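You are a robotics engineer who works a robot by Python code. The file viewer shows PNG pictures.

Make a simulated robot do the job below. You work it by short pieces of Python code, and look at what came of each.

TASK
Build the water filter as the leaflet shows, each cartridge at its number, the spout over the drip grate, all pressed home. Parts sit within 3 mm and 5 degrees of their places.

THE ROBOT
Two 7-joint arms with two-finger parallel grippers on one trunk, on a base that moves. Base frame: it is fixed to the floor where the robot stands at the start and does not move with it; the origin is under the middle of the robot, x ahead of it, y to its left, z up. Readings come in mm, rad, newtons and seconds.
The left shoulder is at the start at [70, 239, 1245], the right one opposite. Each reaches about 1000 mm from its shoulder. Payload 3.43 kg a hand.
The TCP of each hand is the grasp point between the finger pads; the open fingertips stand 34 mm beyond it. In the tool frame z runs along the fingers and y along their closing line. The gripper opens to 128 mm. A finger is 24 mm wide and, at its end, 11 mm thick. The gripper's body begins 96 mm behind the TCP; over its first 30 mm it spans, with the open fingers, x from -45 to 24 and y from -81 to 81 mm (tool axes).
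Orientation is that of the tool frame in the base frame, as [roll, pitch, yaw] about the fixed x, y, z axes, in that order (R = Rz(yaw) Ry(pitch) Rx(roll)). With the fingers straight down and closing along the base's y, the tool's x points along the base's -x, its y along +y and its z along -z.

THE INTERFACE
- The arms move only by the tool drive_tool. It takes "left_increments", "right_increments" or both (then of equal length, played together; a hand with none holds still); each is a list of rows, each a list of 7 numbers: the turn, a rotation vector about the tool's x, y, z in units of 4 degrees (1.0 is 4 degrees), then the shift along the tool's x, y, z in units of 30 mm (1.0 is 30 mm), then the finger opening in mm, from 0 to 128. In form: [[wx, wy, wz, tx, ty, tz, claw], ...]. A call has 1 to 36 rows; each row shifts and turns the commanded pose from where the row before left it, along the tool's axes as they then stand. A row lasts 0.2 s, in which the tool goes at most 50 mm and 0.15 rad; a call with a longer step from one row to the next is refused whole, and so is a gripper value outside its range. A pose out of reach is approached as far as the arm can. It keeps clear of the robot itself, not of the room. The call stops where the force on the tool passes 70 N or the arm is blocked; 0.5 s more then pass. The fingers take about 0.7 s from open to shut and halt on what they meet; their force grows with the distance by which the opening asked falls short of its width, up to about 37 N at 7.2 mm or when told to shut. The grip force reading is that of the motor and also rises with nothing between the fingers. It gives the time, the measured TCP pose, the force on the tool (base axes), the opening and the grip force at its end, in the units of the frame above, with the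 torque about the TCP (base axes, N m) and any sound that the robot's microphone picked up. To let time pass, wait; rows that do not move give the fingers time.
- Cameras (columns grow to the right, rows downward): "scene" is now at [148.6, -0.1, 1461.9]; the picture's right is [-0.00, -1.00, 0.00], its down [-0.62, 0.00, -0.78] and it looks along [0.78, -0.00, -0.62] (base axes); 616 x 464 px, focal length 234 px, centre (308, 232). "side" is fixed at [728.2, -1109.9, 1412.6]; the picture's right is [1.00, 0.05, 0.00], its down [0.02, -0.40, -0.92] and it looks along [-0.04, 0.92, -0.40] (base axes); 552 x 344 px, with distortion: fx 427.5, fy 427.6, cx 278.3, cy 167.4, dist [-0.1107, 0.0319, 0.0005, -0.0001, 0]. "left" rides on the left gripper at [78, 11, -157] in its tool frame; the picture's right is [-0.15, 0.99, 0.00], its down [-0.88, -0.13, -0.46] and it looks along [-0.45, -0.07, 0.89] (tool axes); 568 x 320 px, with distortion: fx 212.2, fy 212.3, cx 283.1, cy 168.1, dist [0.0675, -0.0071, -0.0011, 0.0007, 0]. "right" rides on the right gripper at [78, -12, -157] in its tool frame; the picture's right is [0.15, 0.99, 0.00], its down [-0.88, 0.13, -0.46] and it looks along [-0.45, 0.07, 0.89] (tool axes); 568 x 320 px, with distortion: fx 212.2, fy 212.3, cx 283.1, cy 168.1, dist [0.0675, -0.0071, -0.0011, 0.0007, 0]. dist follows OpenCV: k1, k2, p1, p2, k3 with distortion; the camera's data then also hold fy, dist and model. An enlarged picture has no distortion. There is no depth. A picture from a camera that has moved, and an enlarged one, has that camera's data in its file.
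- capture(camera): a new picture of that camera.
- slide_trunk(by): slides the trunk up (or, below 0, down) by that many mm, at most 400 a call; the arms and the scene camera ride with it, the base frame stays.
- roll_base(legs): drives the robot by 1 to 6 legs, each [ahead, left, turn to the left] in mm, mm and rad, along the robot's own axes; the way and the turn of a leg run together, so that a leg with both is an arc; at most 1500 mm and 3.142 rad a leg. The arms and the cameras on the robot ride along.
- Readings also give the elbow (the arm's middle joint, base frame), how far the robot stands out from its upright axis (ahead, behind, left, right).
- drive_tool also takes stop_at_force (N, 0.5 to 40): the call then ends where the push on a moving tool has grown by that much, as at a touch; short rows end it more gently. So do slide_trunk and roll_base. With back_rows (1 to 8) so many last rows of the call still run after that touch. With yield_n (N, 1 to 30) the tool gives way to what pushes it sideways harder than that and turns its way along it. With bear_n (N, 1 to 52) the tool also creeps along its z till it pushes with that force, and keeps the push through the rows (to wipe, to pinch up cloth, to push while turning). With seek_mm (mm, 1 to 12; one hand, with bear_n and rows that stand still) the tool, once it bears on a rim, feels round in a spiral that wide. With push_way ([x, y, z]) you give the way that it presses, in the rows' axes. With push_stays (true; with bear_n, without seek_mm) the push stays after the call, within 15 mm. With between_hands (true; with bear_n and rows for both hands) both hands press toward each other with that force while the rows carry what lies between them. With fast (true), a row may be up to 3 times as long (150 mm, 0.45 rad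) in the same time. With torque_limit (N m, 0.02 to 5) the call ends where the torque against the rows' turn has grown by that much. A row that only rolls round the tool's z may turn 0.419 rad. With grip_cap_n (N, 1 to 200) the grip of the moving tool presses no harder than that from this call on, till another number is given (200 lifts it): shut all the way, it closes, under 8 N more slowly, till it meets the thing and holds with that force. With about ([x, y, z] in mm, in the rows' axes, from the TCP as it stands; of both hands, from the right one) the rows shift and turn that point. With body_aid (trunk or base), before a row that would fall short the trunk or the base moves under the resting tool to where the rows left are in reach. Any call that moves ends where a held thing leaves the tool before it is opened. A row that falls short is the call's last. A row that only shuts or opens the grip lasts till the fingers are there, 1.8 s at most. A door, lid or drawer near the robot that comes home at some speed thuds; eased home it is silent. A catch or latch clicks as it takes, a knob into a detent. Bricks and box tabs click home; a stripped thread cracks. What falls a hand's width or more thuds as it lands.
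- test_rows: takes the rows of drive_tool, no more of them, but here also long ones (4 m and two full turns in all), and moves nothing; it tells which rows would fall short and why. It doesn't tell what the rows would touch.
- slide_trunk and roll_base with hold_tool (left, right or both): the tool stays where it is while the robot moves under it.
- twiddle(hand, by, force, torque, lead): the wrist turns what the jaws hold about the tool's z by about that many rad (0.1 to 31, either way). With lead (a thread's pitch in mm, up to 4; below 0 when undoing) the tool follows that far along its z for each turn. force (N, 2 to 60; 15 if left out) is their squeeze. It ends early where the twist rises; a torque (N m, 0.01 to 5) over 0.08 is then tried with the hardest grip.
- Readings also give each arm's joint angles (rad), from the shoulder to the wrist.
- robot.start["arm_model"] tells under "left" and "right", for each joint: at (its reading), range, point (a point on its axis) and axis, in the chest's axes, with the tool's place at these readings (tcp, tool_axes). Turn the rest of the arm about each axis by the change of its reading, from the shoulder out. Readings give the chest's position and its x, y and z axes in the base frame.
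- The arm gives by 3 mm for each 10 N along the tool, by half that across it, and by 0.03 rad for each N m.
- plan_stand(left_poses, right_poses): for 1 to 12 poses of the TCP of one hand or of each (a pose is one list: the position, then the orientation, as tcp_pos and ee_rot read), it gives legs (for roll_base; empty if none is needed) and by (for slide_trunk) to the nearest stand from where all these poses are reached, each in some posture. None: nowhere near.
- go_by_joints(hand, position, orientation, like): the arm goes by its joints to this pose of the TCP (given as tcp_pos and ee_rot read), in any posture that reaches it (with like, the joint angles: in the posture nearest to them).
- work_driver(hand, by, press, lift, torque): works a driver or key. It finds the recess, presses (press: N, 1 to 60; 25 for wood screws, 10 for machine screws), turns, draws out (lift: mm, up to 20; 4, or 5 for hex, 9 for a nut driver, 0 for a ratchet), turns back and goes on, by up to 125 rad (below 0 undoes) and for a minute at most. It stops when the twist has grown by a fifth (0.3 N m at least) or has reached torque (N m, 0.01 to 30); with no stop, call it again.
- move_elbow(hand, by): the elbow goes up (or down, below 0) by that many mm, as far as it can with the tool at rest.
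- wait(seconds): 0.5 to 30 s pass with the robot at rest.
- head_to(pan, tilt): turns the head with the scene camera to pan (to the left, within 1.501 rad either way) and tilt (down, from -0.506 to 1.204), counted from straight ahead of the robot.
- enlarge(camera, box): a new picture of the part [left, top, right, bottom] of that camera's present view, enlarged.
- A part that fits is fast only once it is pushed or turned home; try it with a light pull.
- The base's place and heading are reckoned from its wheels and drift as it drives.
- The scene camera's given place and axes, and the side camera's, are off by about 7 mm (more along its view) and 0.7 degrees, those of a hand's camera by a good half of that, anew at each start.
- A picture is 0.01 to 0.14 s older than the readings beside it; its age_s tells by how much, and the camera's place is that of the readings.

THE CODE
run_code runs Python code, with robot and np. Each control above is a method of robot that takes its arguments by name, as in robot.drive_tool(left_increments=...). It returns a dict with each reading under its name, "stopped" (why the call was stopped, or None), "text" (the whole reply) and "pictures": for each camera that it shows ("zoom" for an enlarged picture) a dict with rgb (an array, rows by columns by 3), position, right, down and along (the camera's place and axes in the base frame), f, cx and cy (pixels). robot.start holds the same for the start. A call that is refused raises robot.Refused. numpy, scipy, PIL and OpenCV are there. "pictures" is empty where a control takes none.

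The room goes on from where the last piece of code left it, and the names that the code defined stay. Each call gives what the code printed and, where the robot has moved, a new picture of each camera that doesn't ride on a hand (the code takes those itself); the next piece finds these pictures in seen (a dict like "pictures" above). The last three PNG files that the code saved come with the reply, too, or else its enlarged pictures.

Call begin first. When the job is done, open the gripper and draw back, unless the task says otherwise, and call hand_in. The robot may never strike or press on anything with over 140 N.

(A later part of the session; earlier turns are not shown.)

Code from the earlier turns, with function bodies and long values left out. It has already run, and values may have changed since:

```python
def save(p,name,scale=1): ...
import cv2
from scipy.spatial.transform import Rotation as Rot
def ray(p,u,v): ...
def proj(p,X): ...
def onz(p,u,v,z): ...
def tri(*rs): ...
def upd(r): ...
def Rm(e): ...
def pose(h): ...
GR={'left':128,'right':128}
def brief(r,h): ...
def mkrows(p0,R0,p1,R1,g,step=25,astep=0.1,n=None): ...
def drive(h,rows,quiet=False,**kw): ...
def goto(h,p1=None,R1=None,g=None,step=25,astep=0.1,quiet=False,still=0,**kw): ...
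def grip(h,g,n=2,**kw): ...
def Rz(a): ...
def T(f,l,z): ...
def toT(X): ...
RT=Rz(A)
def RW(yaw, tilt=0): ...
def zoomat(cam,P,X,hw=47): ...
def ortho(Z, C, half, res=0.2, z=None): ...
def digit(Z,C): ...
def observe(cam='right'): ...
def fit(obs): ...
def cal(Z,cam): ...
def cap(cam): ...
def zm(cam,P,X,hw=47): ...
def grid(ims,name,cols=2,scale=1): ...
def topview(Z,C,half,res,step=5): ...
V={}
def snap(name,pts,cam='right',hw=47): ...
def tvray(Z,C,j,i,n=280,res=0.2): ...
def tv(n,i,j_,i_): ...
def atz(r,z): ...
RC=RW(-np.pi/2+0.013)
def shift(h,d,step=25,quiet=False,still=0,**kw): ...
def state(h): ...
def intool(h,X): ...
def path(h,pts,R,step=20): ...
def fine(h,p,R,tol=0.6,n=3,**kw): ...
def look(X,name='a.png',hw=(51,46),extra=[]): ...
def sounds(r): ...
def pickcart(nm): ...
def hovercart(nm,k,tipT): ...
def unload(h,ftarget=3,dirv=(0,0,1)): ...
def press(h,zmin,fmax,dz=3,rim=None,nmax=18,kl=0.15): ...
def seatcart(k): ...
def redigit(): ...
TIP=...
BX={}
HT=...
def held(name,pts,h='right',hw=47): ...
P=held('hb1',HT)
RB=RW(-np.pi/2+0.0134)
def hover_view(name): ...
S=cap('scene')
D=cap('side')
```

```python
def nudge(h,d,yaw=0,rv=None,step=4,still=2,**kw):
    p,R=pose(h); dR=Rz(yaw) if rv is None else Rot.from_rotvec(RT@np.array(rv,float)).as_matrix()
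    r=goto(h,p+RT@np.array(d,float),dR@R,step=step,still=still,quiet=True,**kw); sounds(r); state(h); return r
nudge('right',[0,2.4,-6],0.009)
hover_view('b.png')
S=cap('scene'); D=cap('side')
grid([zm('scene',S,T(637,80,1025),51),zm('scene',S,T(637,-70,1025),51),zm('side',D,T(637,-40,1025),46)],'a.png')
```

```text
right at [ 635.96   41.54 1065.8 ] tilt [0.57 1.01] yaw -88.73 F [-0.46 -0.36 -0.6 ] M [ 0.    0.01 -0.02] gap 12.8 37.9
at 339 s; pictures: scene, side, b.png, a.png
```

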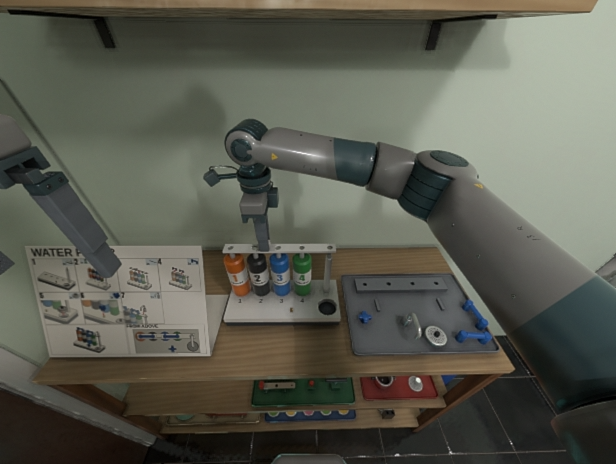

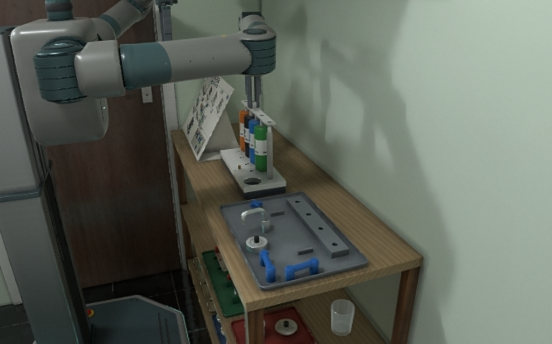

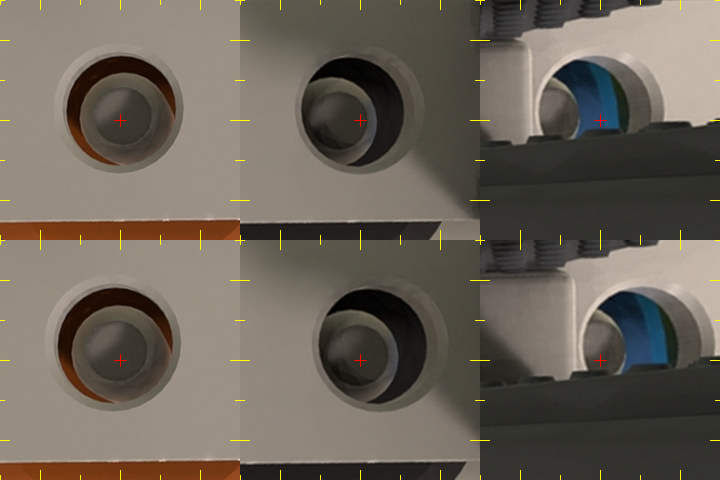

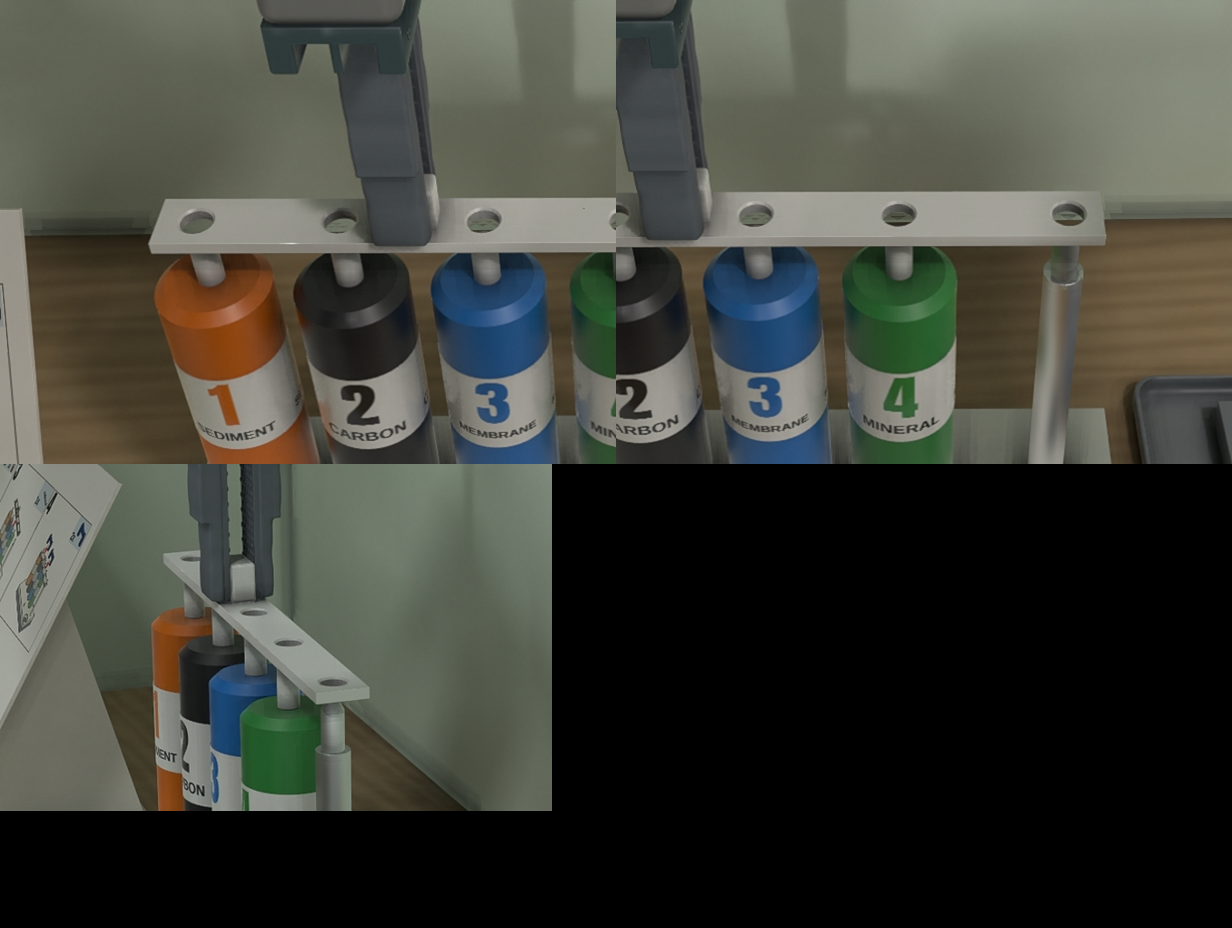

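```python
ok=press('right',1030,14,dz=3,rim=(1046,6))
state('right')
def look3(name='a.png',z=1010):
    S=cap('scene'); D=cap('side')
    grid([zm('scene',S,T(637,80,z),51),zm('scene',S,T(637,-70,z),51),zm('side',D,T(637,-40,z),46)],name)
look3()
```

```text
[ 634.89   42.92 1062.6 ] F [-0.73  0.61 -0.9 ] M [0.01 0.01 0.02]
   [ 635.76   42.69 1060.7 ] F [-0.15  0.17 -0.5 ] M [ 0.02 -0.03  0.04]
   [ 636.4    42.12 1058.  ] F [ 1.   -0.18  0.2 ] M [-0.02  0.02  0.02]
   [ 635.95   42.08 1053.3 ] F [-0.13 -0.06 -0.5 ] M [ 0.07 -0.01  0.01]
   [ 636.12   41.69 1051.1 ] F [ 0.11 -0.26 -0.4 ] M [0.06 0.03 0.01]
   [ 635.42   41.53 1047.1 ] F [-0.52  0.31  0.1 ] M [ 0.04 -0.01 -0.02]
   [ 636.89   43.11 1045.2 ] F [-0.31  0.87 -0.2 ] M [0.03 0.01 0.01]
   [ 635.33   41.03 1040.6 ] F [-0.07 -0.19 -0.7 ] M [0.02 0.03 0.01]
   [ 635.62   41.78 1038.5 ] F [-0.19  0.07 -0.2 ] M [ 0.01 -0.04  0.  ]
   [ 635.52   42.35 1036.5 ] F [ 1.   -0.18  0.9 ] M [ 0.06 -0.01 -0.01]
   [ 635.45   42.16 1036.4 ] F [-1.13 -0.42  7.6 ] M [-0.04  0.05  0.  ]
   [ 635.36   42.2  1036.4 ] F [-0.66 -0.6  13.9 ] M [-0.05  0.08  0.04]
   [ 635.32   42.11 1036.3 ] F [-0.14 -2.3  19.8 ] M [-0.02  0.08  0.01]
right at [ 635.32   42.11 1036.3 ] tilt [0.57 1.01] yaw -88.73 F [-0.14 -2.3  19.8 ] M [-0.02  0.08  0.01] gap 12.8 37.0
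at 352 s; pictures: scene, side, a.png
```

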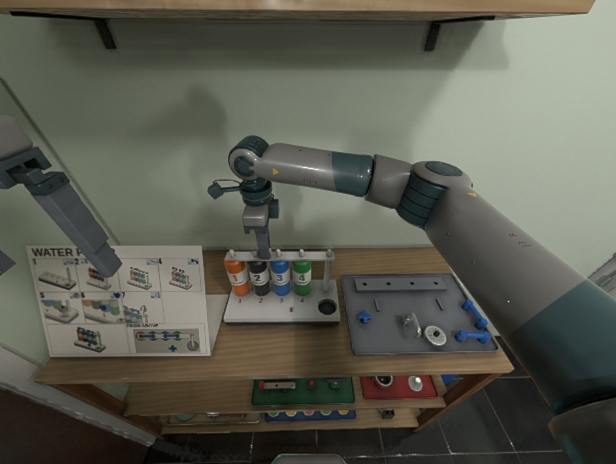

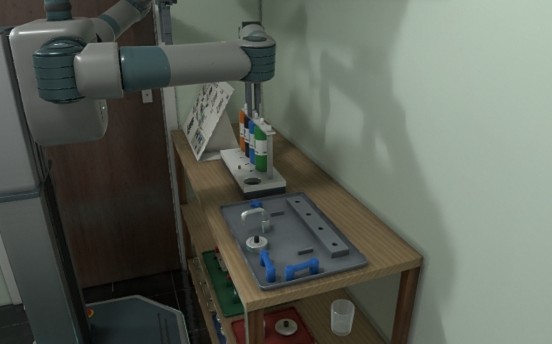

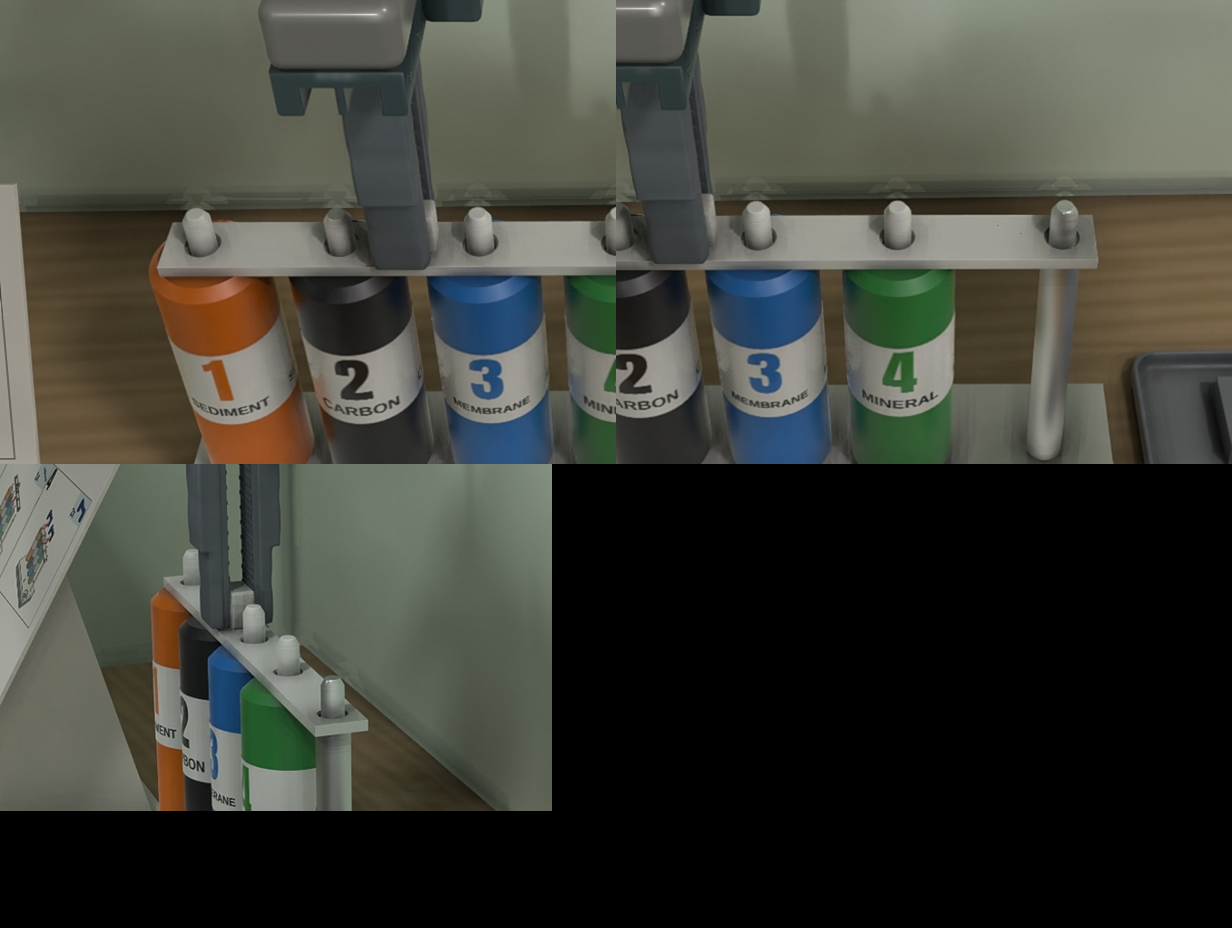

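```python
unload('right'); grip('right',40,quiet=True)
shift('right',[0,0,75],step=12,quiet=True); state('right')
look3('b.png')
path('right',[(600,-250,1110),(520,-500,1000)],RC,30)
GR['right']=128
LK={'a0':T(495,-497,835),'a1':T(497,-559,835),'b0':T(538,-572,835),'b1':T(598,-560,835)}
goto('right',T(520,-540,990),RC,quiet=True)
P=snap('l1',LK); save(P,'a.png',2)
grid([topview(V['l1'][k],LK[k],24,0.2) if k in V['l1'] else np.zeros((240,240,3)) for k in LK],'c.png',4)
```

```text
right at [ 635.52   42.35 1036.4 ] tilt [0.57 1.01] yaw -88.73 F [ 0.34 -0.24  0.3 ] M [ 0.05  0.05 -0.03] gap 12.8 36.5
right at [ 636.02   42.26 1109.6 ] tilt [-1.61  0.96] yaw -88.73 F [ 0.45 -0.5  -0.4 ] M [ 0.03 -0.04 -0.03] gap 39.7 0.1
at 363 s; pictures: scene, side, b.png, a.png, c.png
```

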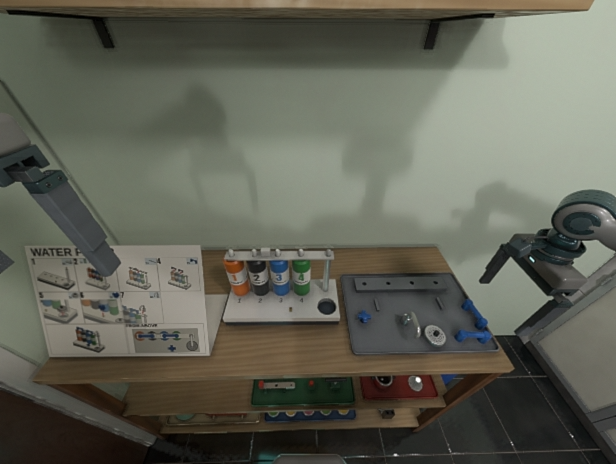

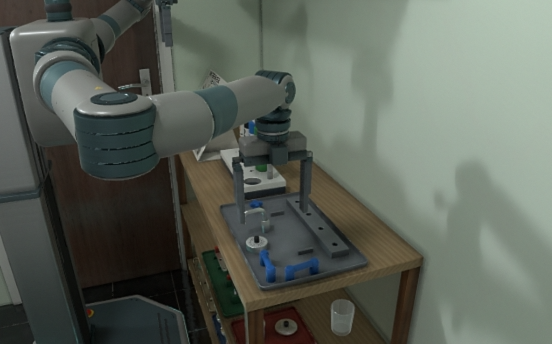

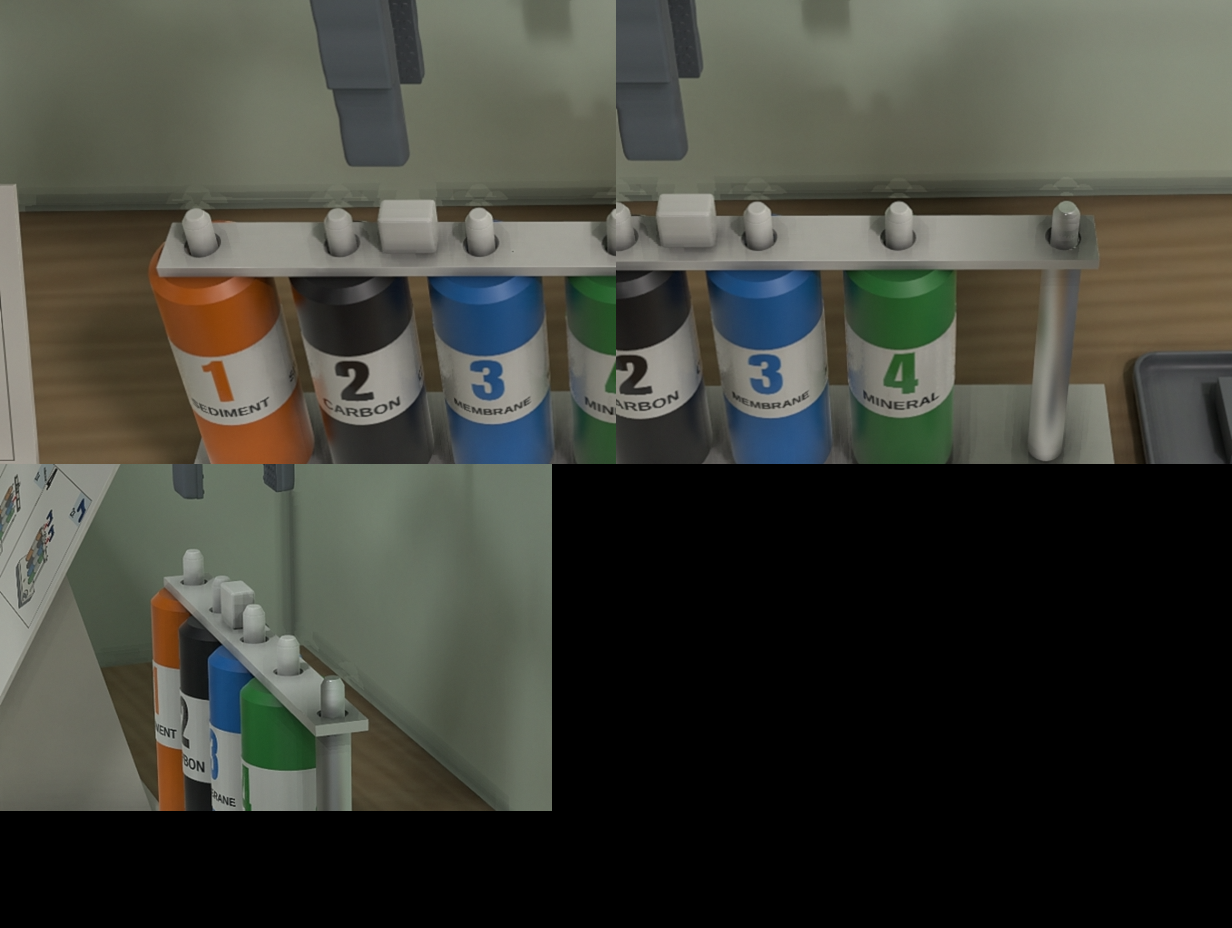

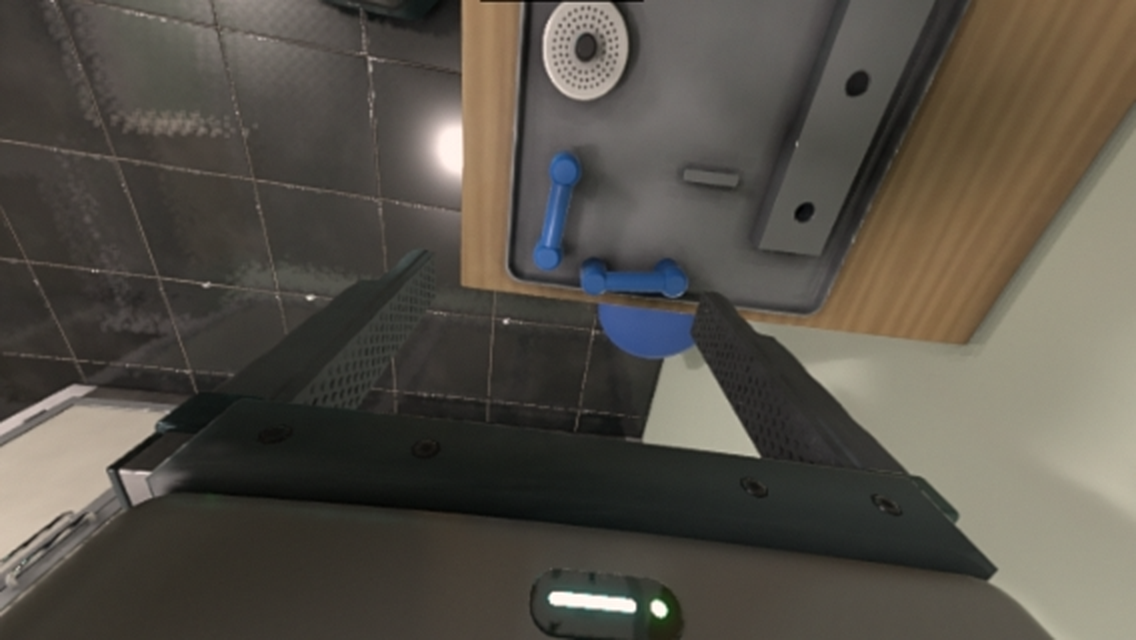

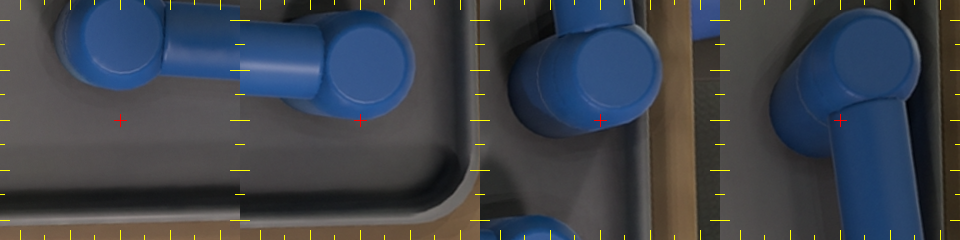

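```python
LK={'a0':T(511,-497,840),'a1':T(508,-559,840),'b0':T(547,-573,840),'b1':T(608,-563,840)}
snap('l1',LK)
goto('right',T(570,-545,970),RW(0),quiet=True); P=snap('l2',LK); save(P,'b.png',2)
grid([topview(V[n][k],LK[k],24,0.2) if k in V[n] else np.zeros((240,240,3)) for n in('l1','l2') for k in LK],'c.png',4)
D=cap('side'); save(zm('side',D,T(545,-550,820),46),'a.png',2)
```

```text
at 368 s; pictures: scene, side, b.png, c.png, a.png
```

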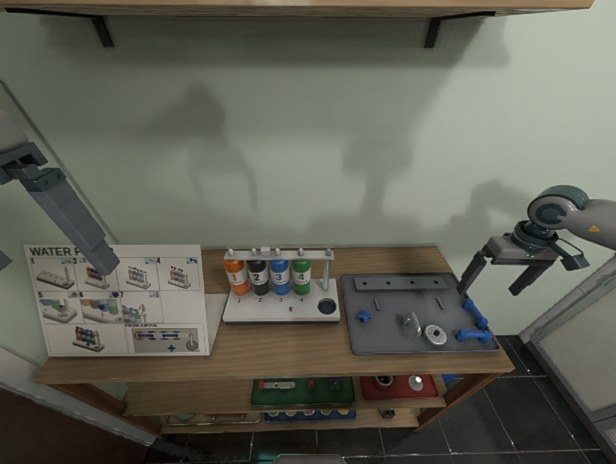

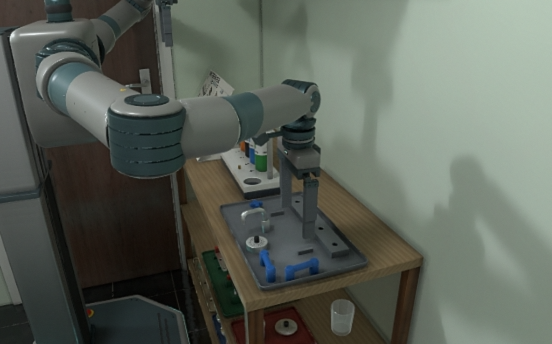

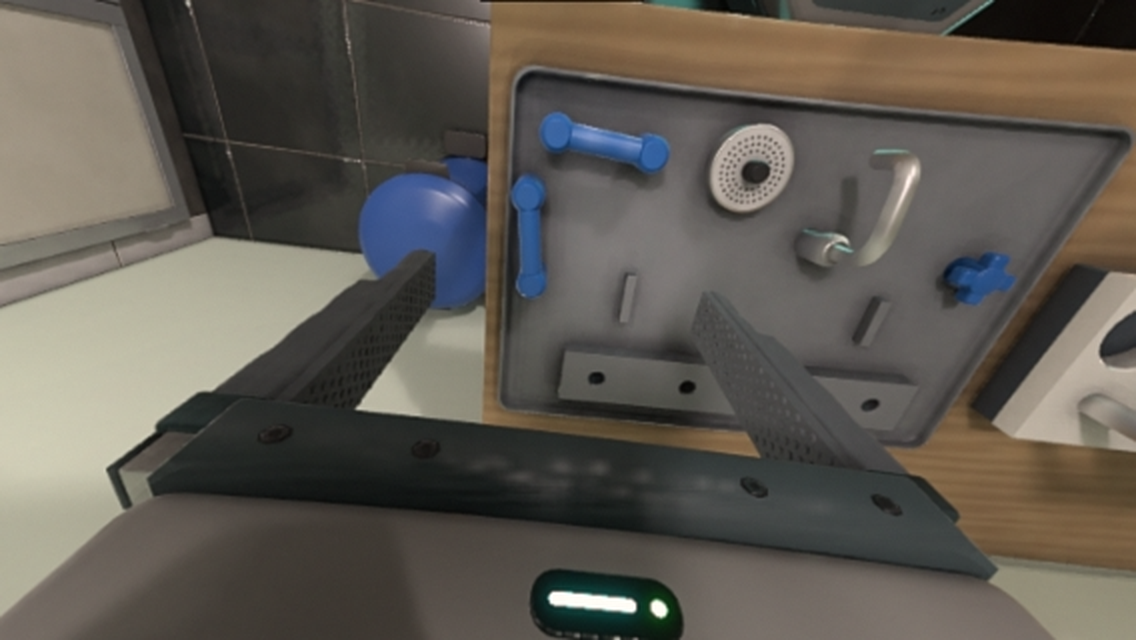

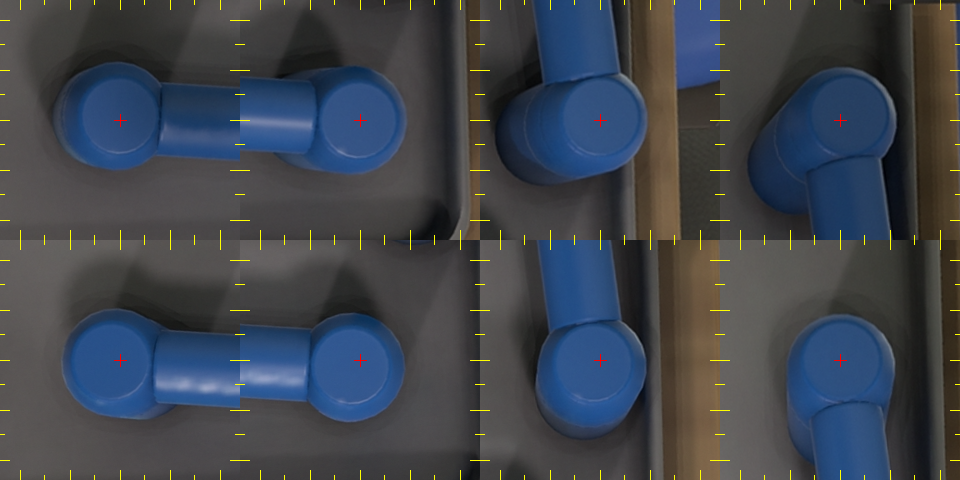

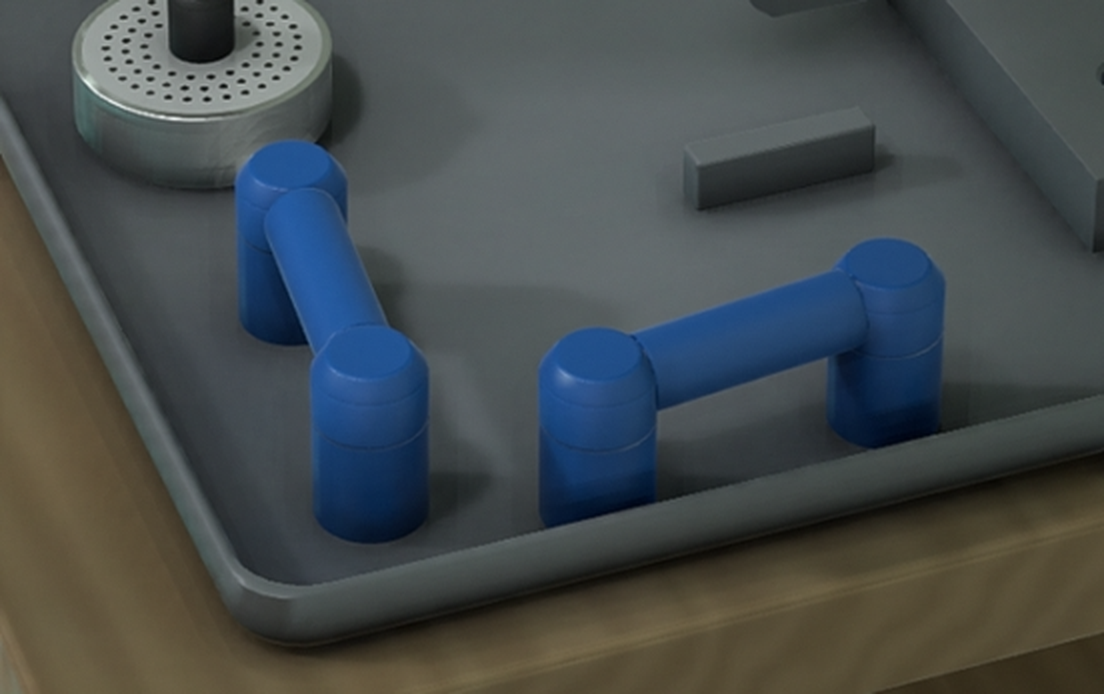

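```python
m1=dict(a0=(119,115),a1=(121,120),b0=(123,118),b1=(128,111)); m2=dict(a0=(109,118),a1=(111,127),b0=(115,122),b1=(121,116))
LX={}
for k in LK:
    X,e=tri(tvray(V['l1'][k],LK[k],*m1[k],240,0.2),tvray(V['l2'][k],LK[k],*m2[k],240,0.2)); LX[k]=toT(X); print(k,toT(X),e)
for a,b in(('a0','a1'),('b0','b1')):
    d=LX[a]-LX[b]; print(np.linalg.norm(d),np.degrees(np.arctan2(d[1],d[0])),(LX[a]+LX[b])/2)
ca=(LX['a0']+LX['a1'])/2; d=LX['a0']-LX['a1']; ya=np.arctan2(d[1],d[0])-np.pi  # tool x toward a0
RL=RW(ya); print(ya, RT.T@RL[:,0])
goto('right',T(ca[0],ca[1],940),RL,g=40,quiet=True)
fine('right',T(ca[0]-1,ca[1],885),RL)
P=snap('l3',{k:T(*LX[k]) for k in('a0','a1')}); save(P,'b.png',2)
grid([topview(V['l3'][k],T(*LX[k]),24,0.2) for k in('a0','a1')],'c.png',4)
```

```text
a0 [ 511.41 -496.15  845.9 ] [0.46 0.46]
a1 [ 507.1  -557.35  845.74] [0.85 0.85]
b0 [ 546.22 -571.91  844.57] [0.54 0.54]
b1 [ 607.95 -563.32  843.55] [0.6 0.6]
61.35681375849261 85.97143511293484 [ 509.25 -526.75  845.82]
62.32867749646487 -172.07163251115279 [ 577.08 -567.61  844.06]
-1.6411080482044171 [0.07 1.   0.  ]
right at [ 508.48 -526.61  885.1 ] tilt [-8.14  7.52] yaw -93.54 F [ 0.11 -0.26 -0.5 ] M [ 0.01 -0.03 -0.03] gap 39.6 0.2
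at 375 s; pictures: scene, side, b.png, c.png
```

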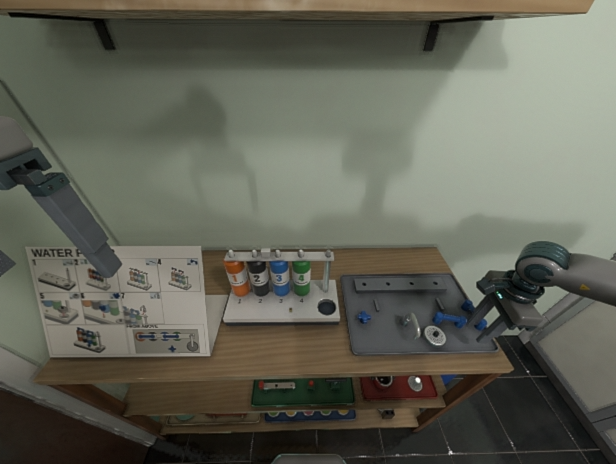

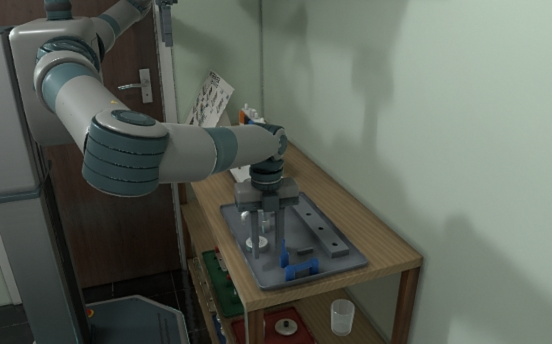

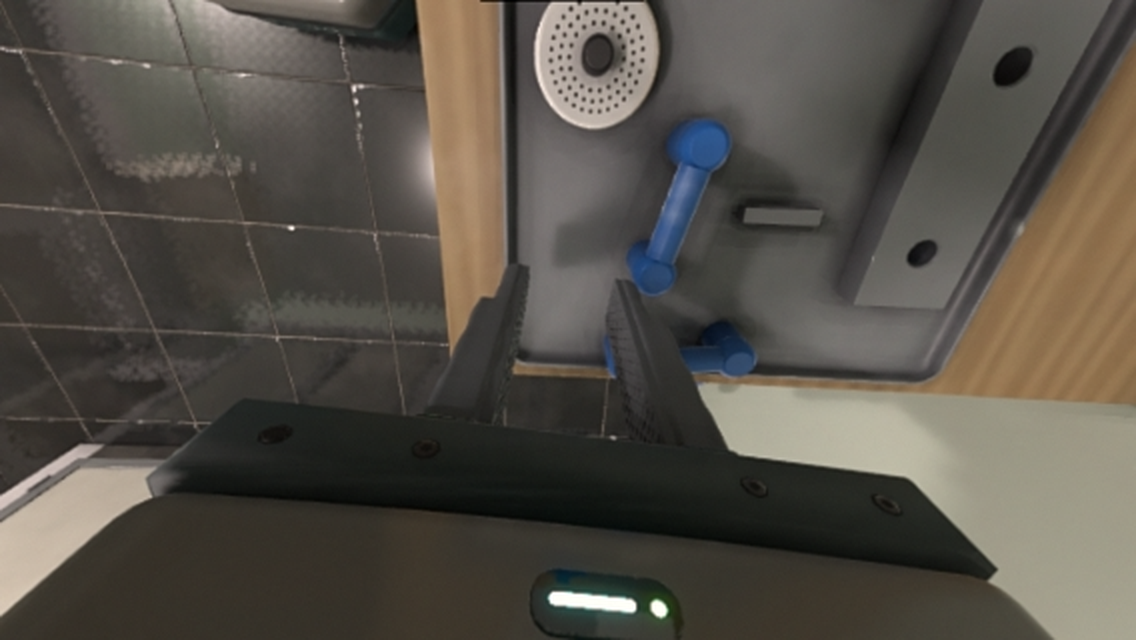

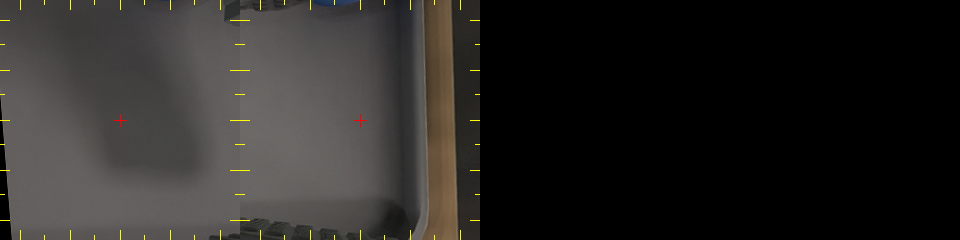

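```python
P=V['l3']['P']
for u,v in((704,146),(655,277),(738,358)): print(toT(onz(P,u/2,v/2,845)))
a0=toT(onz(P,352,73,845)); a1=toT(onz(P,327.5,138.5,845))
LK={'a0':T(*a0),'a1':T(*a1),'b0':T(*LX['b0']),'b1':T(*LX['b1'])}
r=goto('right',T(508,-526,950),RL,step=15); 
goto('right',T(545,-530,960),RL,g=128,quiet=True)
P=snap('l4',LK); save(P,'b.png',2)
grid([topview(V['l4'][k],LK[k],24,0.2) for k in LK],'c.png',4)
D=cap('side'); save(zm('side',D,T(545,-520,820),60),'a.png',2)
```

```text
[ 561.21 -455.73  845.  ]
[ 550.99 -515.14  845.  ]
[ 603.52 -557.34  845.  ]
right t 376.2 stop None pos [ 661.9 -306.8  949.7] rot [3.138, 0.001, 1.87] F [-0.2 -0.5 -0.6] M [0.02 0.   0.07] gap 39.6 gf 0.0
   >> right joints allow a turn about the tool's z of: [3.665, -2.269] | stops so far: 1
at 378 s; pictures: scene, side, b.png, c.png, a.png
```

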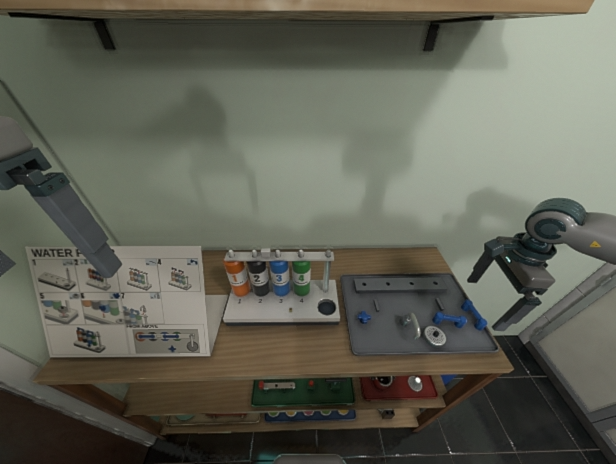

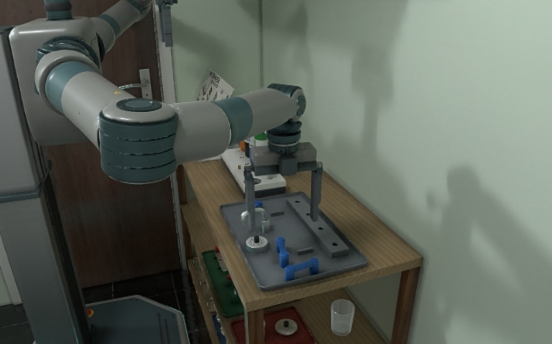

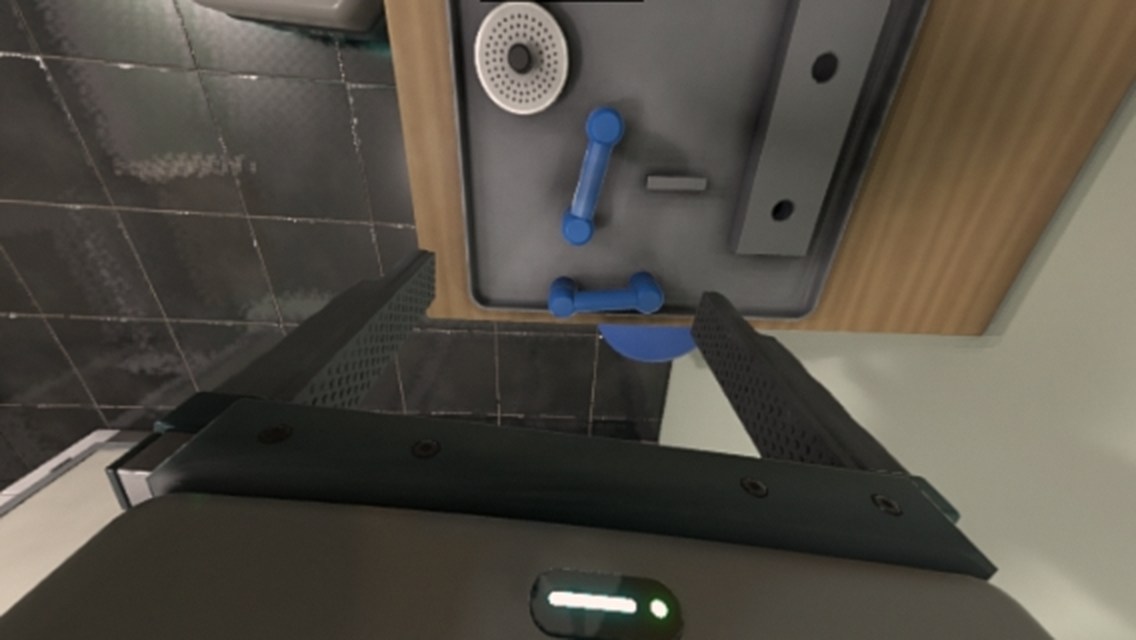

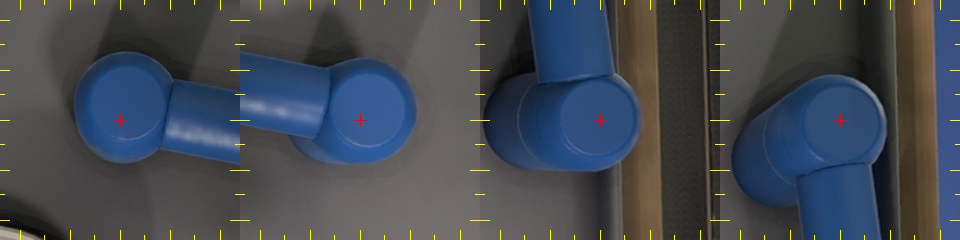

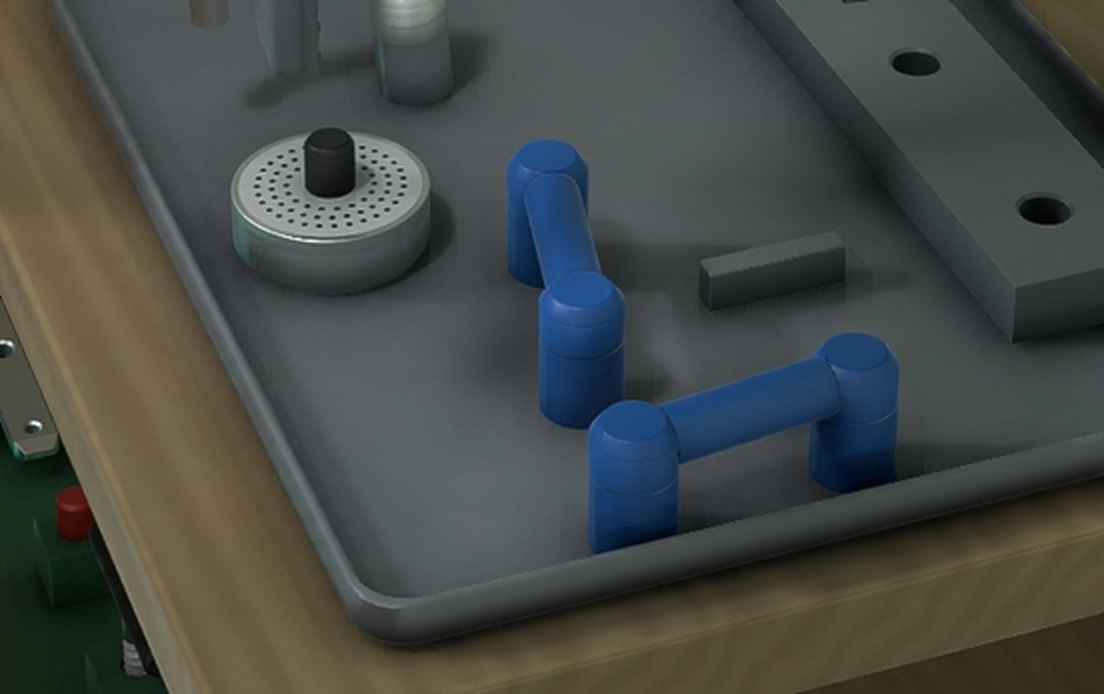

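```python
LX['a0']=np.array([564.4,-456.7,844.5]); LX['a1']=np.array([553.2,-517.1,844.5])
def overlink(k0,k1):
    c=(LX[k0]+LX[k1])/2; d=LX[k0]-LX[k1]; y=np.arctan2(d[1],d[0])-np.pi
    R=RW(y); tgt=T(*c)-1.3*R[:,1]
    goto('right',tgt*[1,1,0]+[0,0,930],R,g=34,quiet=True)
    fine('right',tgt*[1,1,0]+[0,0,888],R,step=12)
    P=snap('l3',{k:T(*LX[k]) for k in(k0,k1)}); save(P,'b.png',2)
    grid([topview(V['l3'][k],T(*LX[k]),24,0.2) for k in(k0,k1)],'c.png',4)
    return tgt,R
tgt,RL=overlink('a0','a1')
```

```text
right at [ 556.8  -485.82  888.1 ] tilt [5.42 4.09] yaw -100.36 F [-0.46 -0.36  0.2 ] M [-0.02  0.01 -0.01] gap 34.4 0.0
at 382 s; pictures: scene, side, b.png, c.png
```

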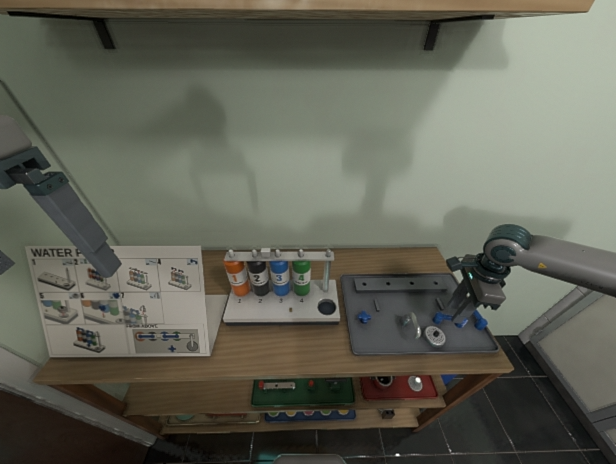

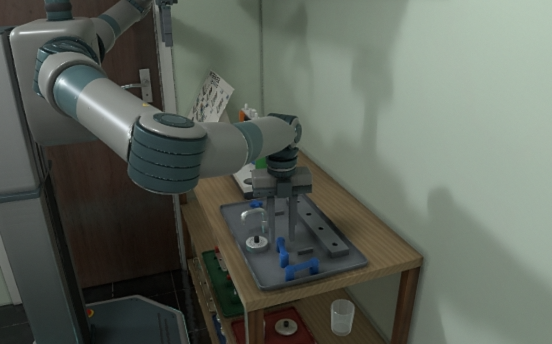

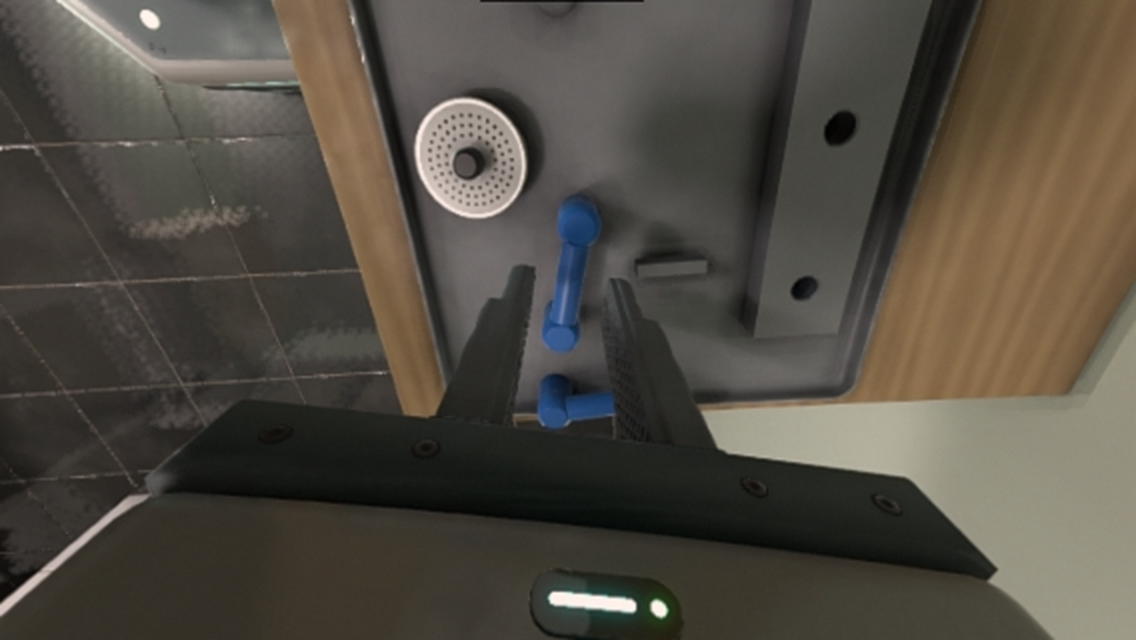

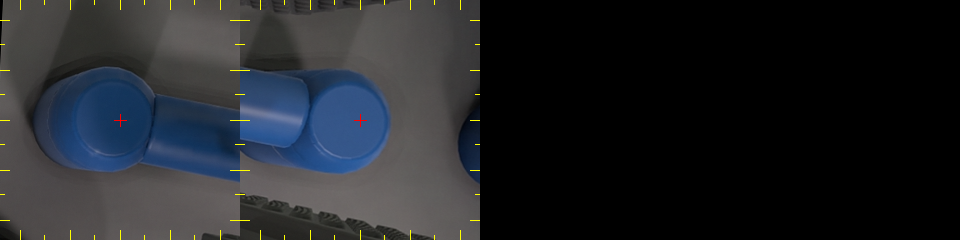

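```python
def toolview(Z,p,R,x,half=20,res=0.125):
    # view onto the plane tool z = x[2], centred at tool point x; up = +y_tool, right = -x_tool
    n=int(2*half/res); g=(np.arange(n)-(n-1)/2)*res
    yy,xx=np.meshgrid(x[1]-g,x[0]-g,indexing='ij')
    X=np.stack([xx.ravel(),yy.ravel(),np.full(xx.size,x[2])],1)@R.T+p
    d=X-Z['position']; cc=np.stack([d@Z['right'],d@Z['down'],d@Z['along']],1)
    uv=np.stack([Z['cx']+Z['f']*cc[:,0]/cc[:,2],Z['cy']+Z['f']*cc[:,1]/cc[:,2]],1).reshape(n,n,2).astype(np.float32)
    im=cv2.remap(np.asarray(Z['rgb']).astype(np.uint8),uv[...,0],uv[...,1],cv2.INTER_CUBIC); c=(n-1)/2
    for k in range(-int(half//5),int(half//5)+1):
        q=int(round(c+k*5/res)); L=10 if k%2==0 else 5
        if 0<=q<n: im[q,:L]=im[q,-L:]=im[:L,q]=im[-L:,q]=(255,255,0)
    q=int(round(c)); im[q,q-6:q+7]=(255,0,0); im[q-6:q+7,q]=(255,0,0)
    return im
# fixed tool->camera transform, averaged over the stored views
ts=[];Rs=[]
for n,v in V.items():
    p,R=v['pose']; P=v['P']; ts.append(R.T@(P['position']-p)); Rs.append(R.T@np.stack([P['right'],P['down'],P['along']],1))
CT=np.median(ts,0); CR=Rot.from_matrix(Rs).mean().as_matrix(); print(CT,np.std(ts,0))
def campose(Z):
    Rc=np.stack([Z['right'],Z['down'],Z['along']],1); R=Rc@CR.T; return Z['position']-R@CT,R
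def inhand(xs,half=20,res=0.125):
    P=cap('right'); p,R=campose(P); out=[]
    for x in xs:
        x=np.array(x,float); Z=zm('right',P,p+R@x); out.append(toolview(Z,p,R,x,half,res))
    return out
goto('right',tgt*[1,1,0]+[0,0,860],RL,step=6,stop_at_force=4,quiet=True)
fine('right',tgt*[1,1,0]+[0,0,854],RL)
upd(robot.wait(seconds=0.5))
zc=pose('right')[0][2]-840
I0=inhand([(31,0,zc),(-31,0,zc),(31,0,zc+34)]); grid(I0,'c.png',3)
```

```text
[  78.45  -10.95 -163.54] [1.19 0.75 0.97]
right at [ 556.67 -487.81  854.1 ] tilt [-1.92 -1.68] yaw -100.3 F [ 0.38  0.71 -0.7 ] M [-0.01 -0.03  0.01] gap 34.4 0.1
at 387 s; pictures: scene, side, c.png
```

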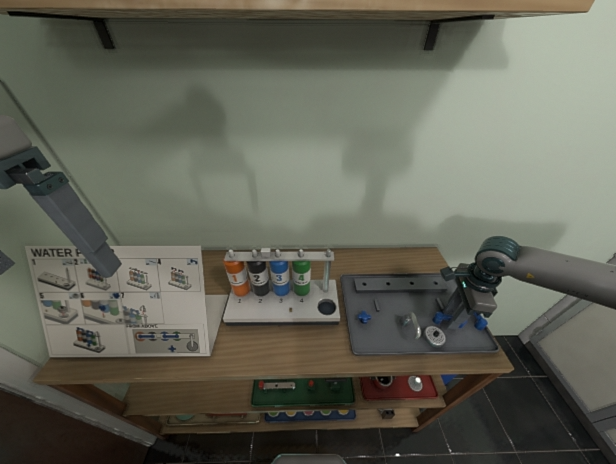

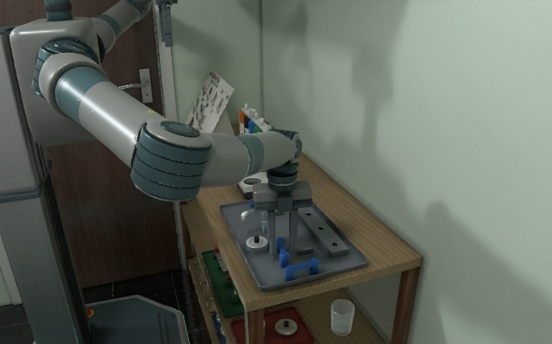

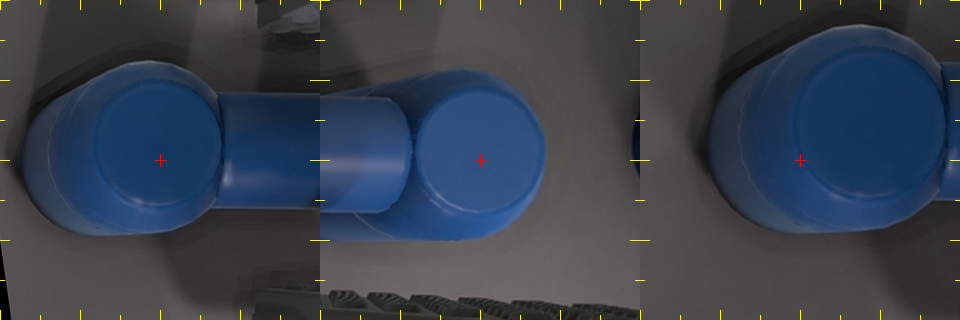

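```python
grip('right',0,n=3,quiet=True,grip_cap_n=6); state('right')
grip('right',0,n=3,quiet=True,grip_cap_n=200); state('right')
shift('right',[0,0,20],step=5,stop_at_force=10,still=1,quiet=True)
shift('right',[0,0,50],step=15,quiet=True); state('right'); upd(robot.wait(seconds=0.5))
I1=inhand([(31,0,zc),(-31,0,zc),(31,0,zc+34)]); grid(I0+I1,'c.png',3)
look(pose('right')[0]+[0,0,-30]);
```

```text
right at [ 557.39 -487.34  853.3 ] tilt [-5.86 -0.97] yaw -100.24 F [ 0.85 -0.01  0.4 ] M [ 0.01 -0.    0.  ] gap 14.3 4.8
right at [ 557.2  -487.27  853.3 ] tilt [-5.86 -0.96] yaw -100.36 F [-0.19  0.61  1.4 ] M [-0.01  0.01  0.04] gap 13.4 37.0
right at [ 555.87 -487.93  923.3 ] tilt [-5.86 -0.96] yaw -100.36 F [0.13 0.06 0.1 ] M [0.01 0.01 0.02] gap 13.3 36.7
at 393 s; pictures: scene, side, c.png, a.png
```

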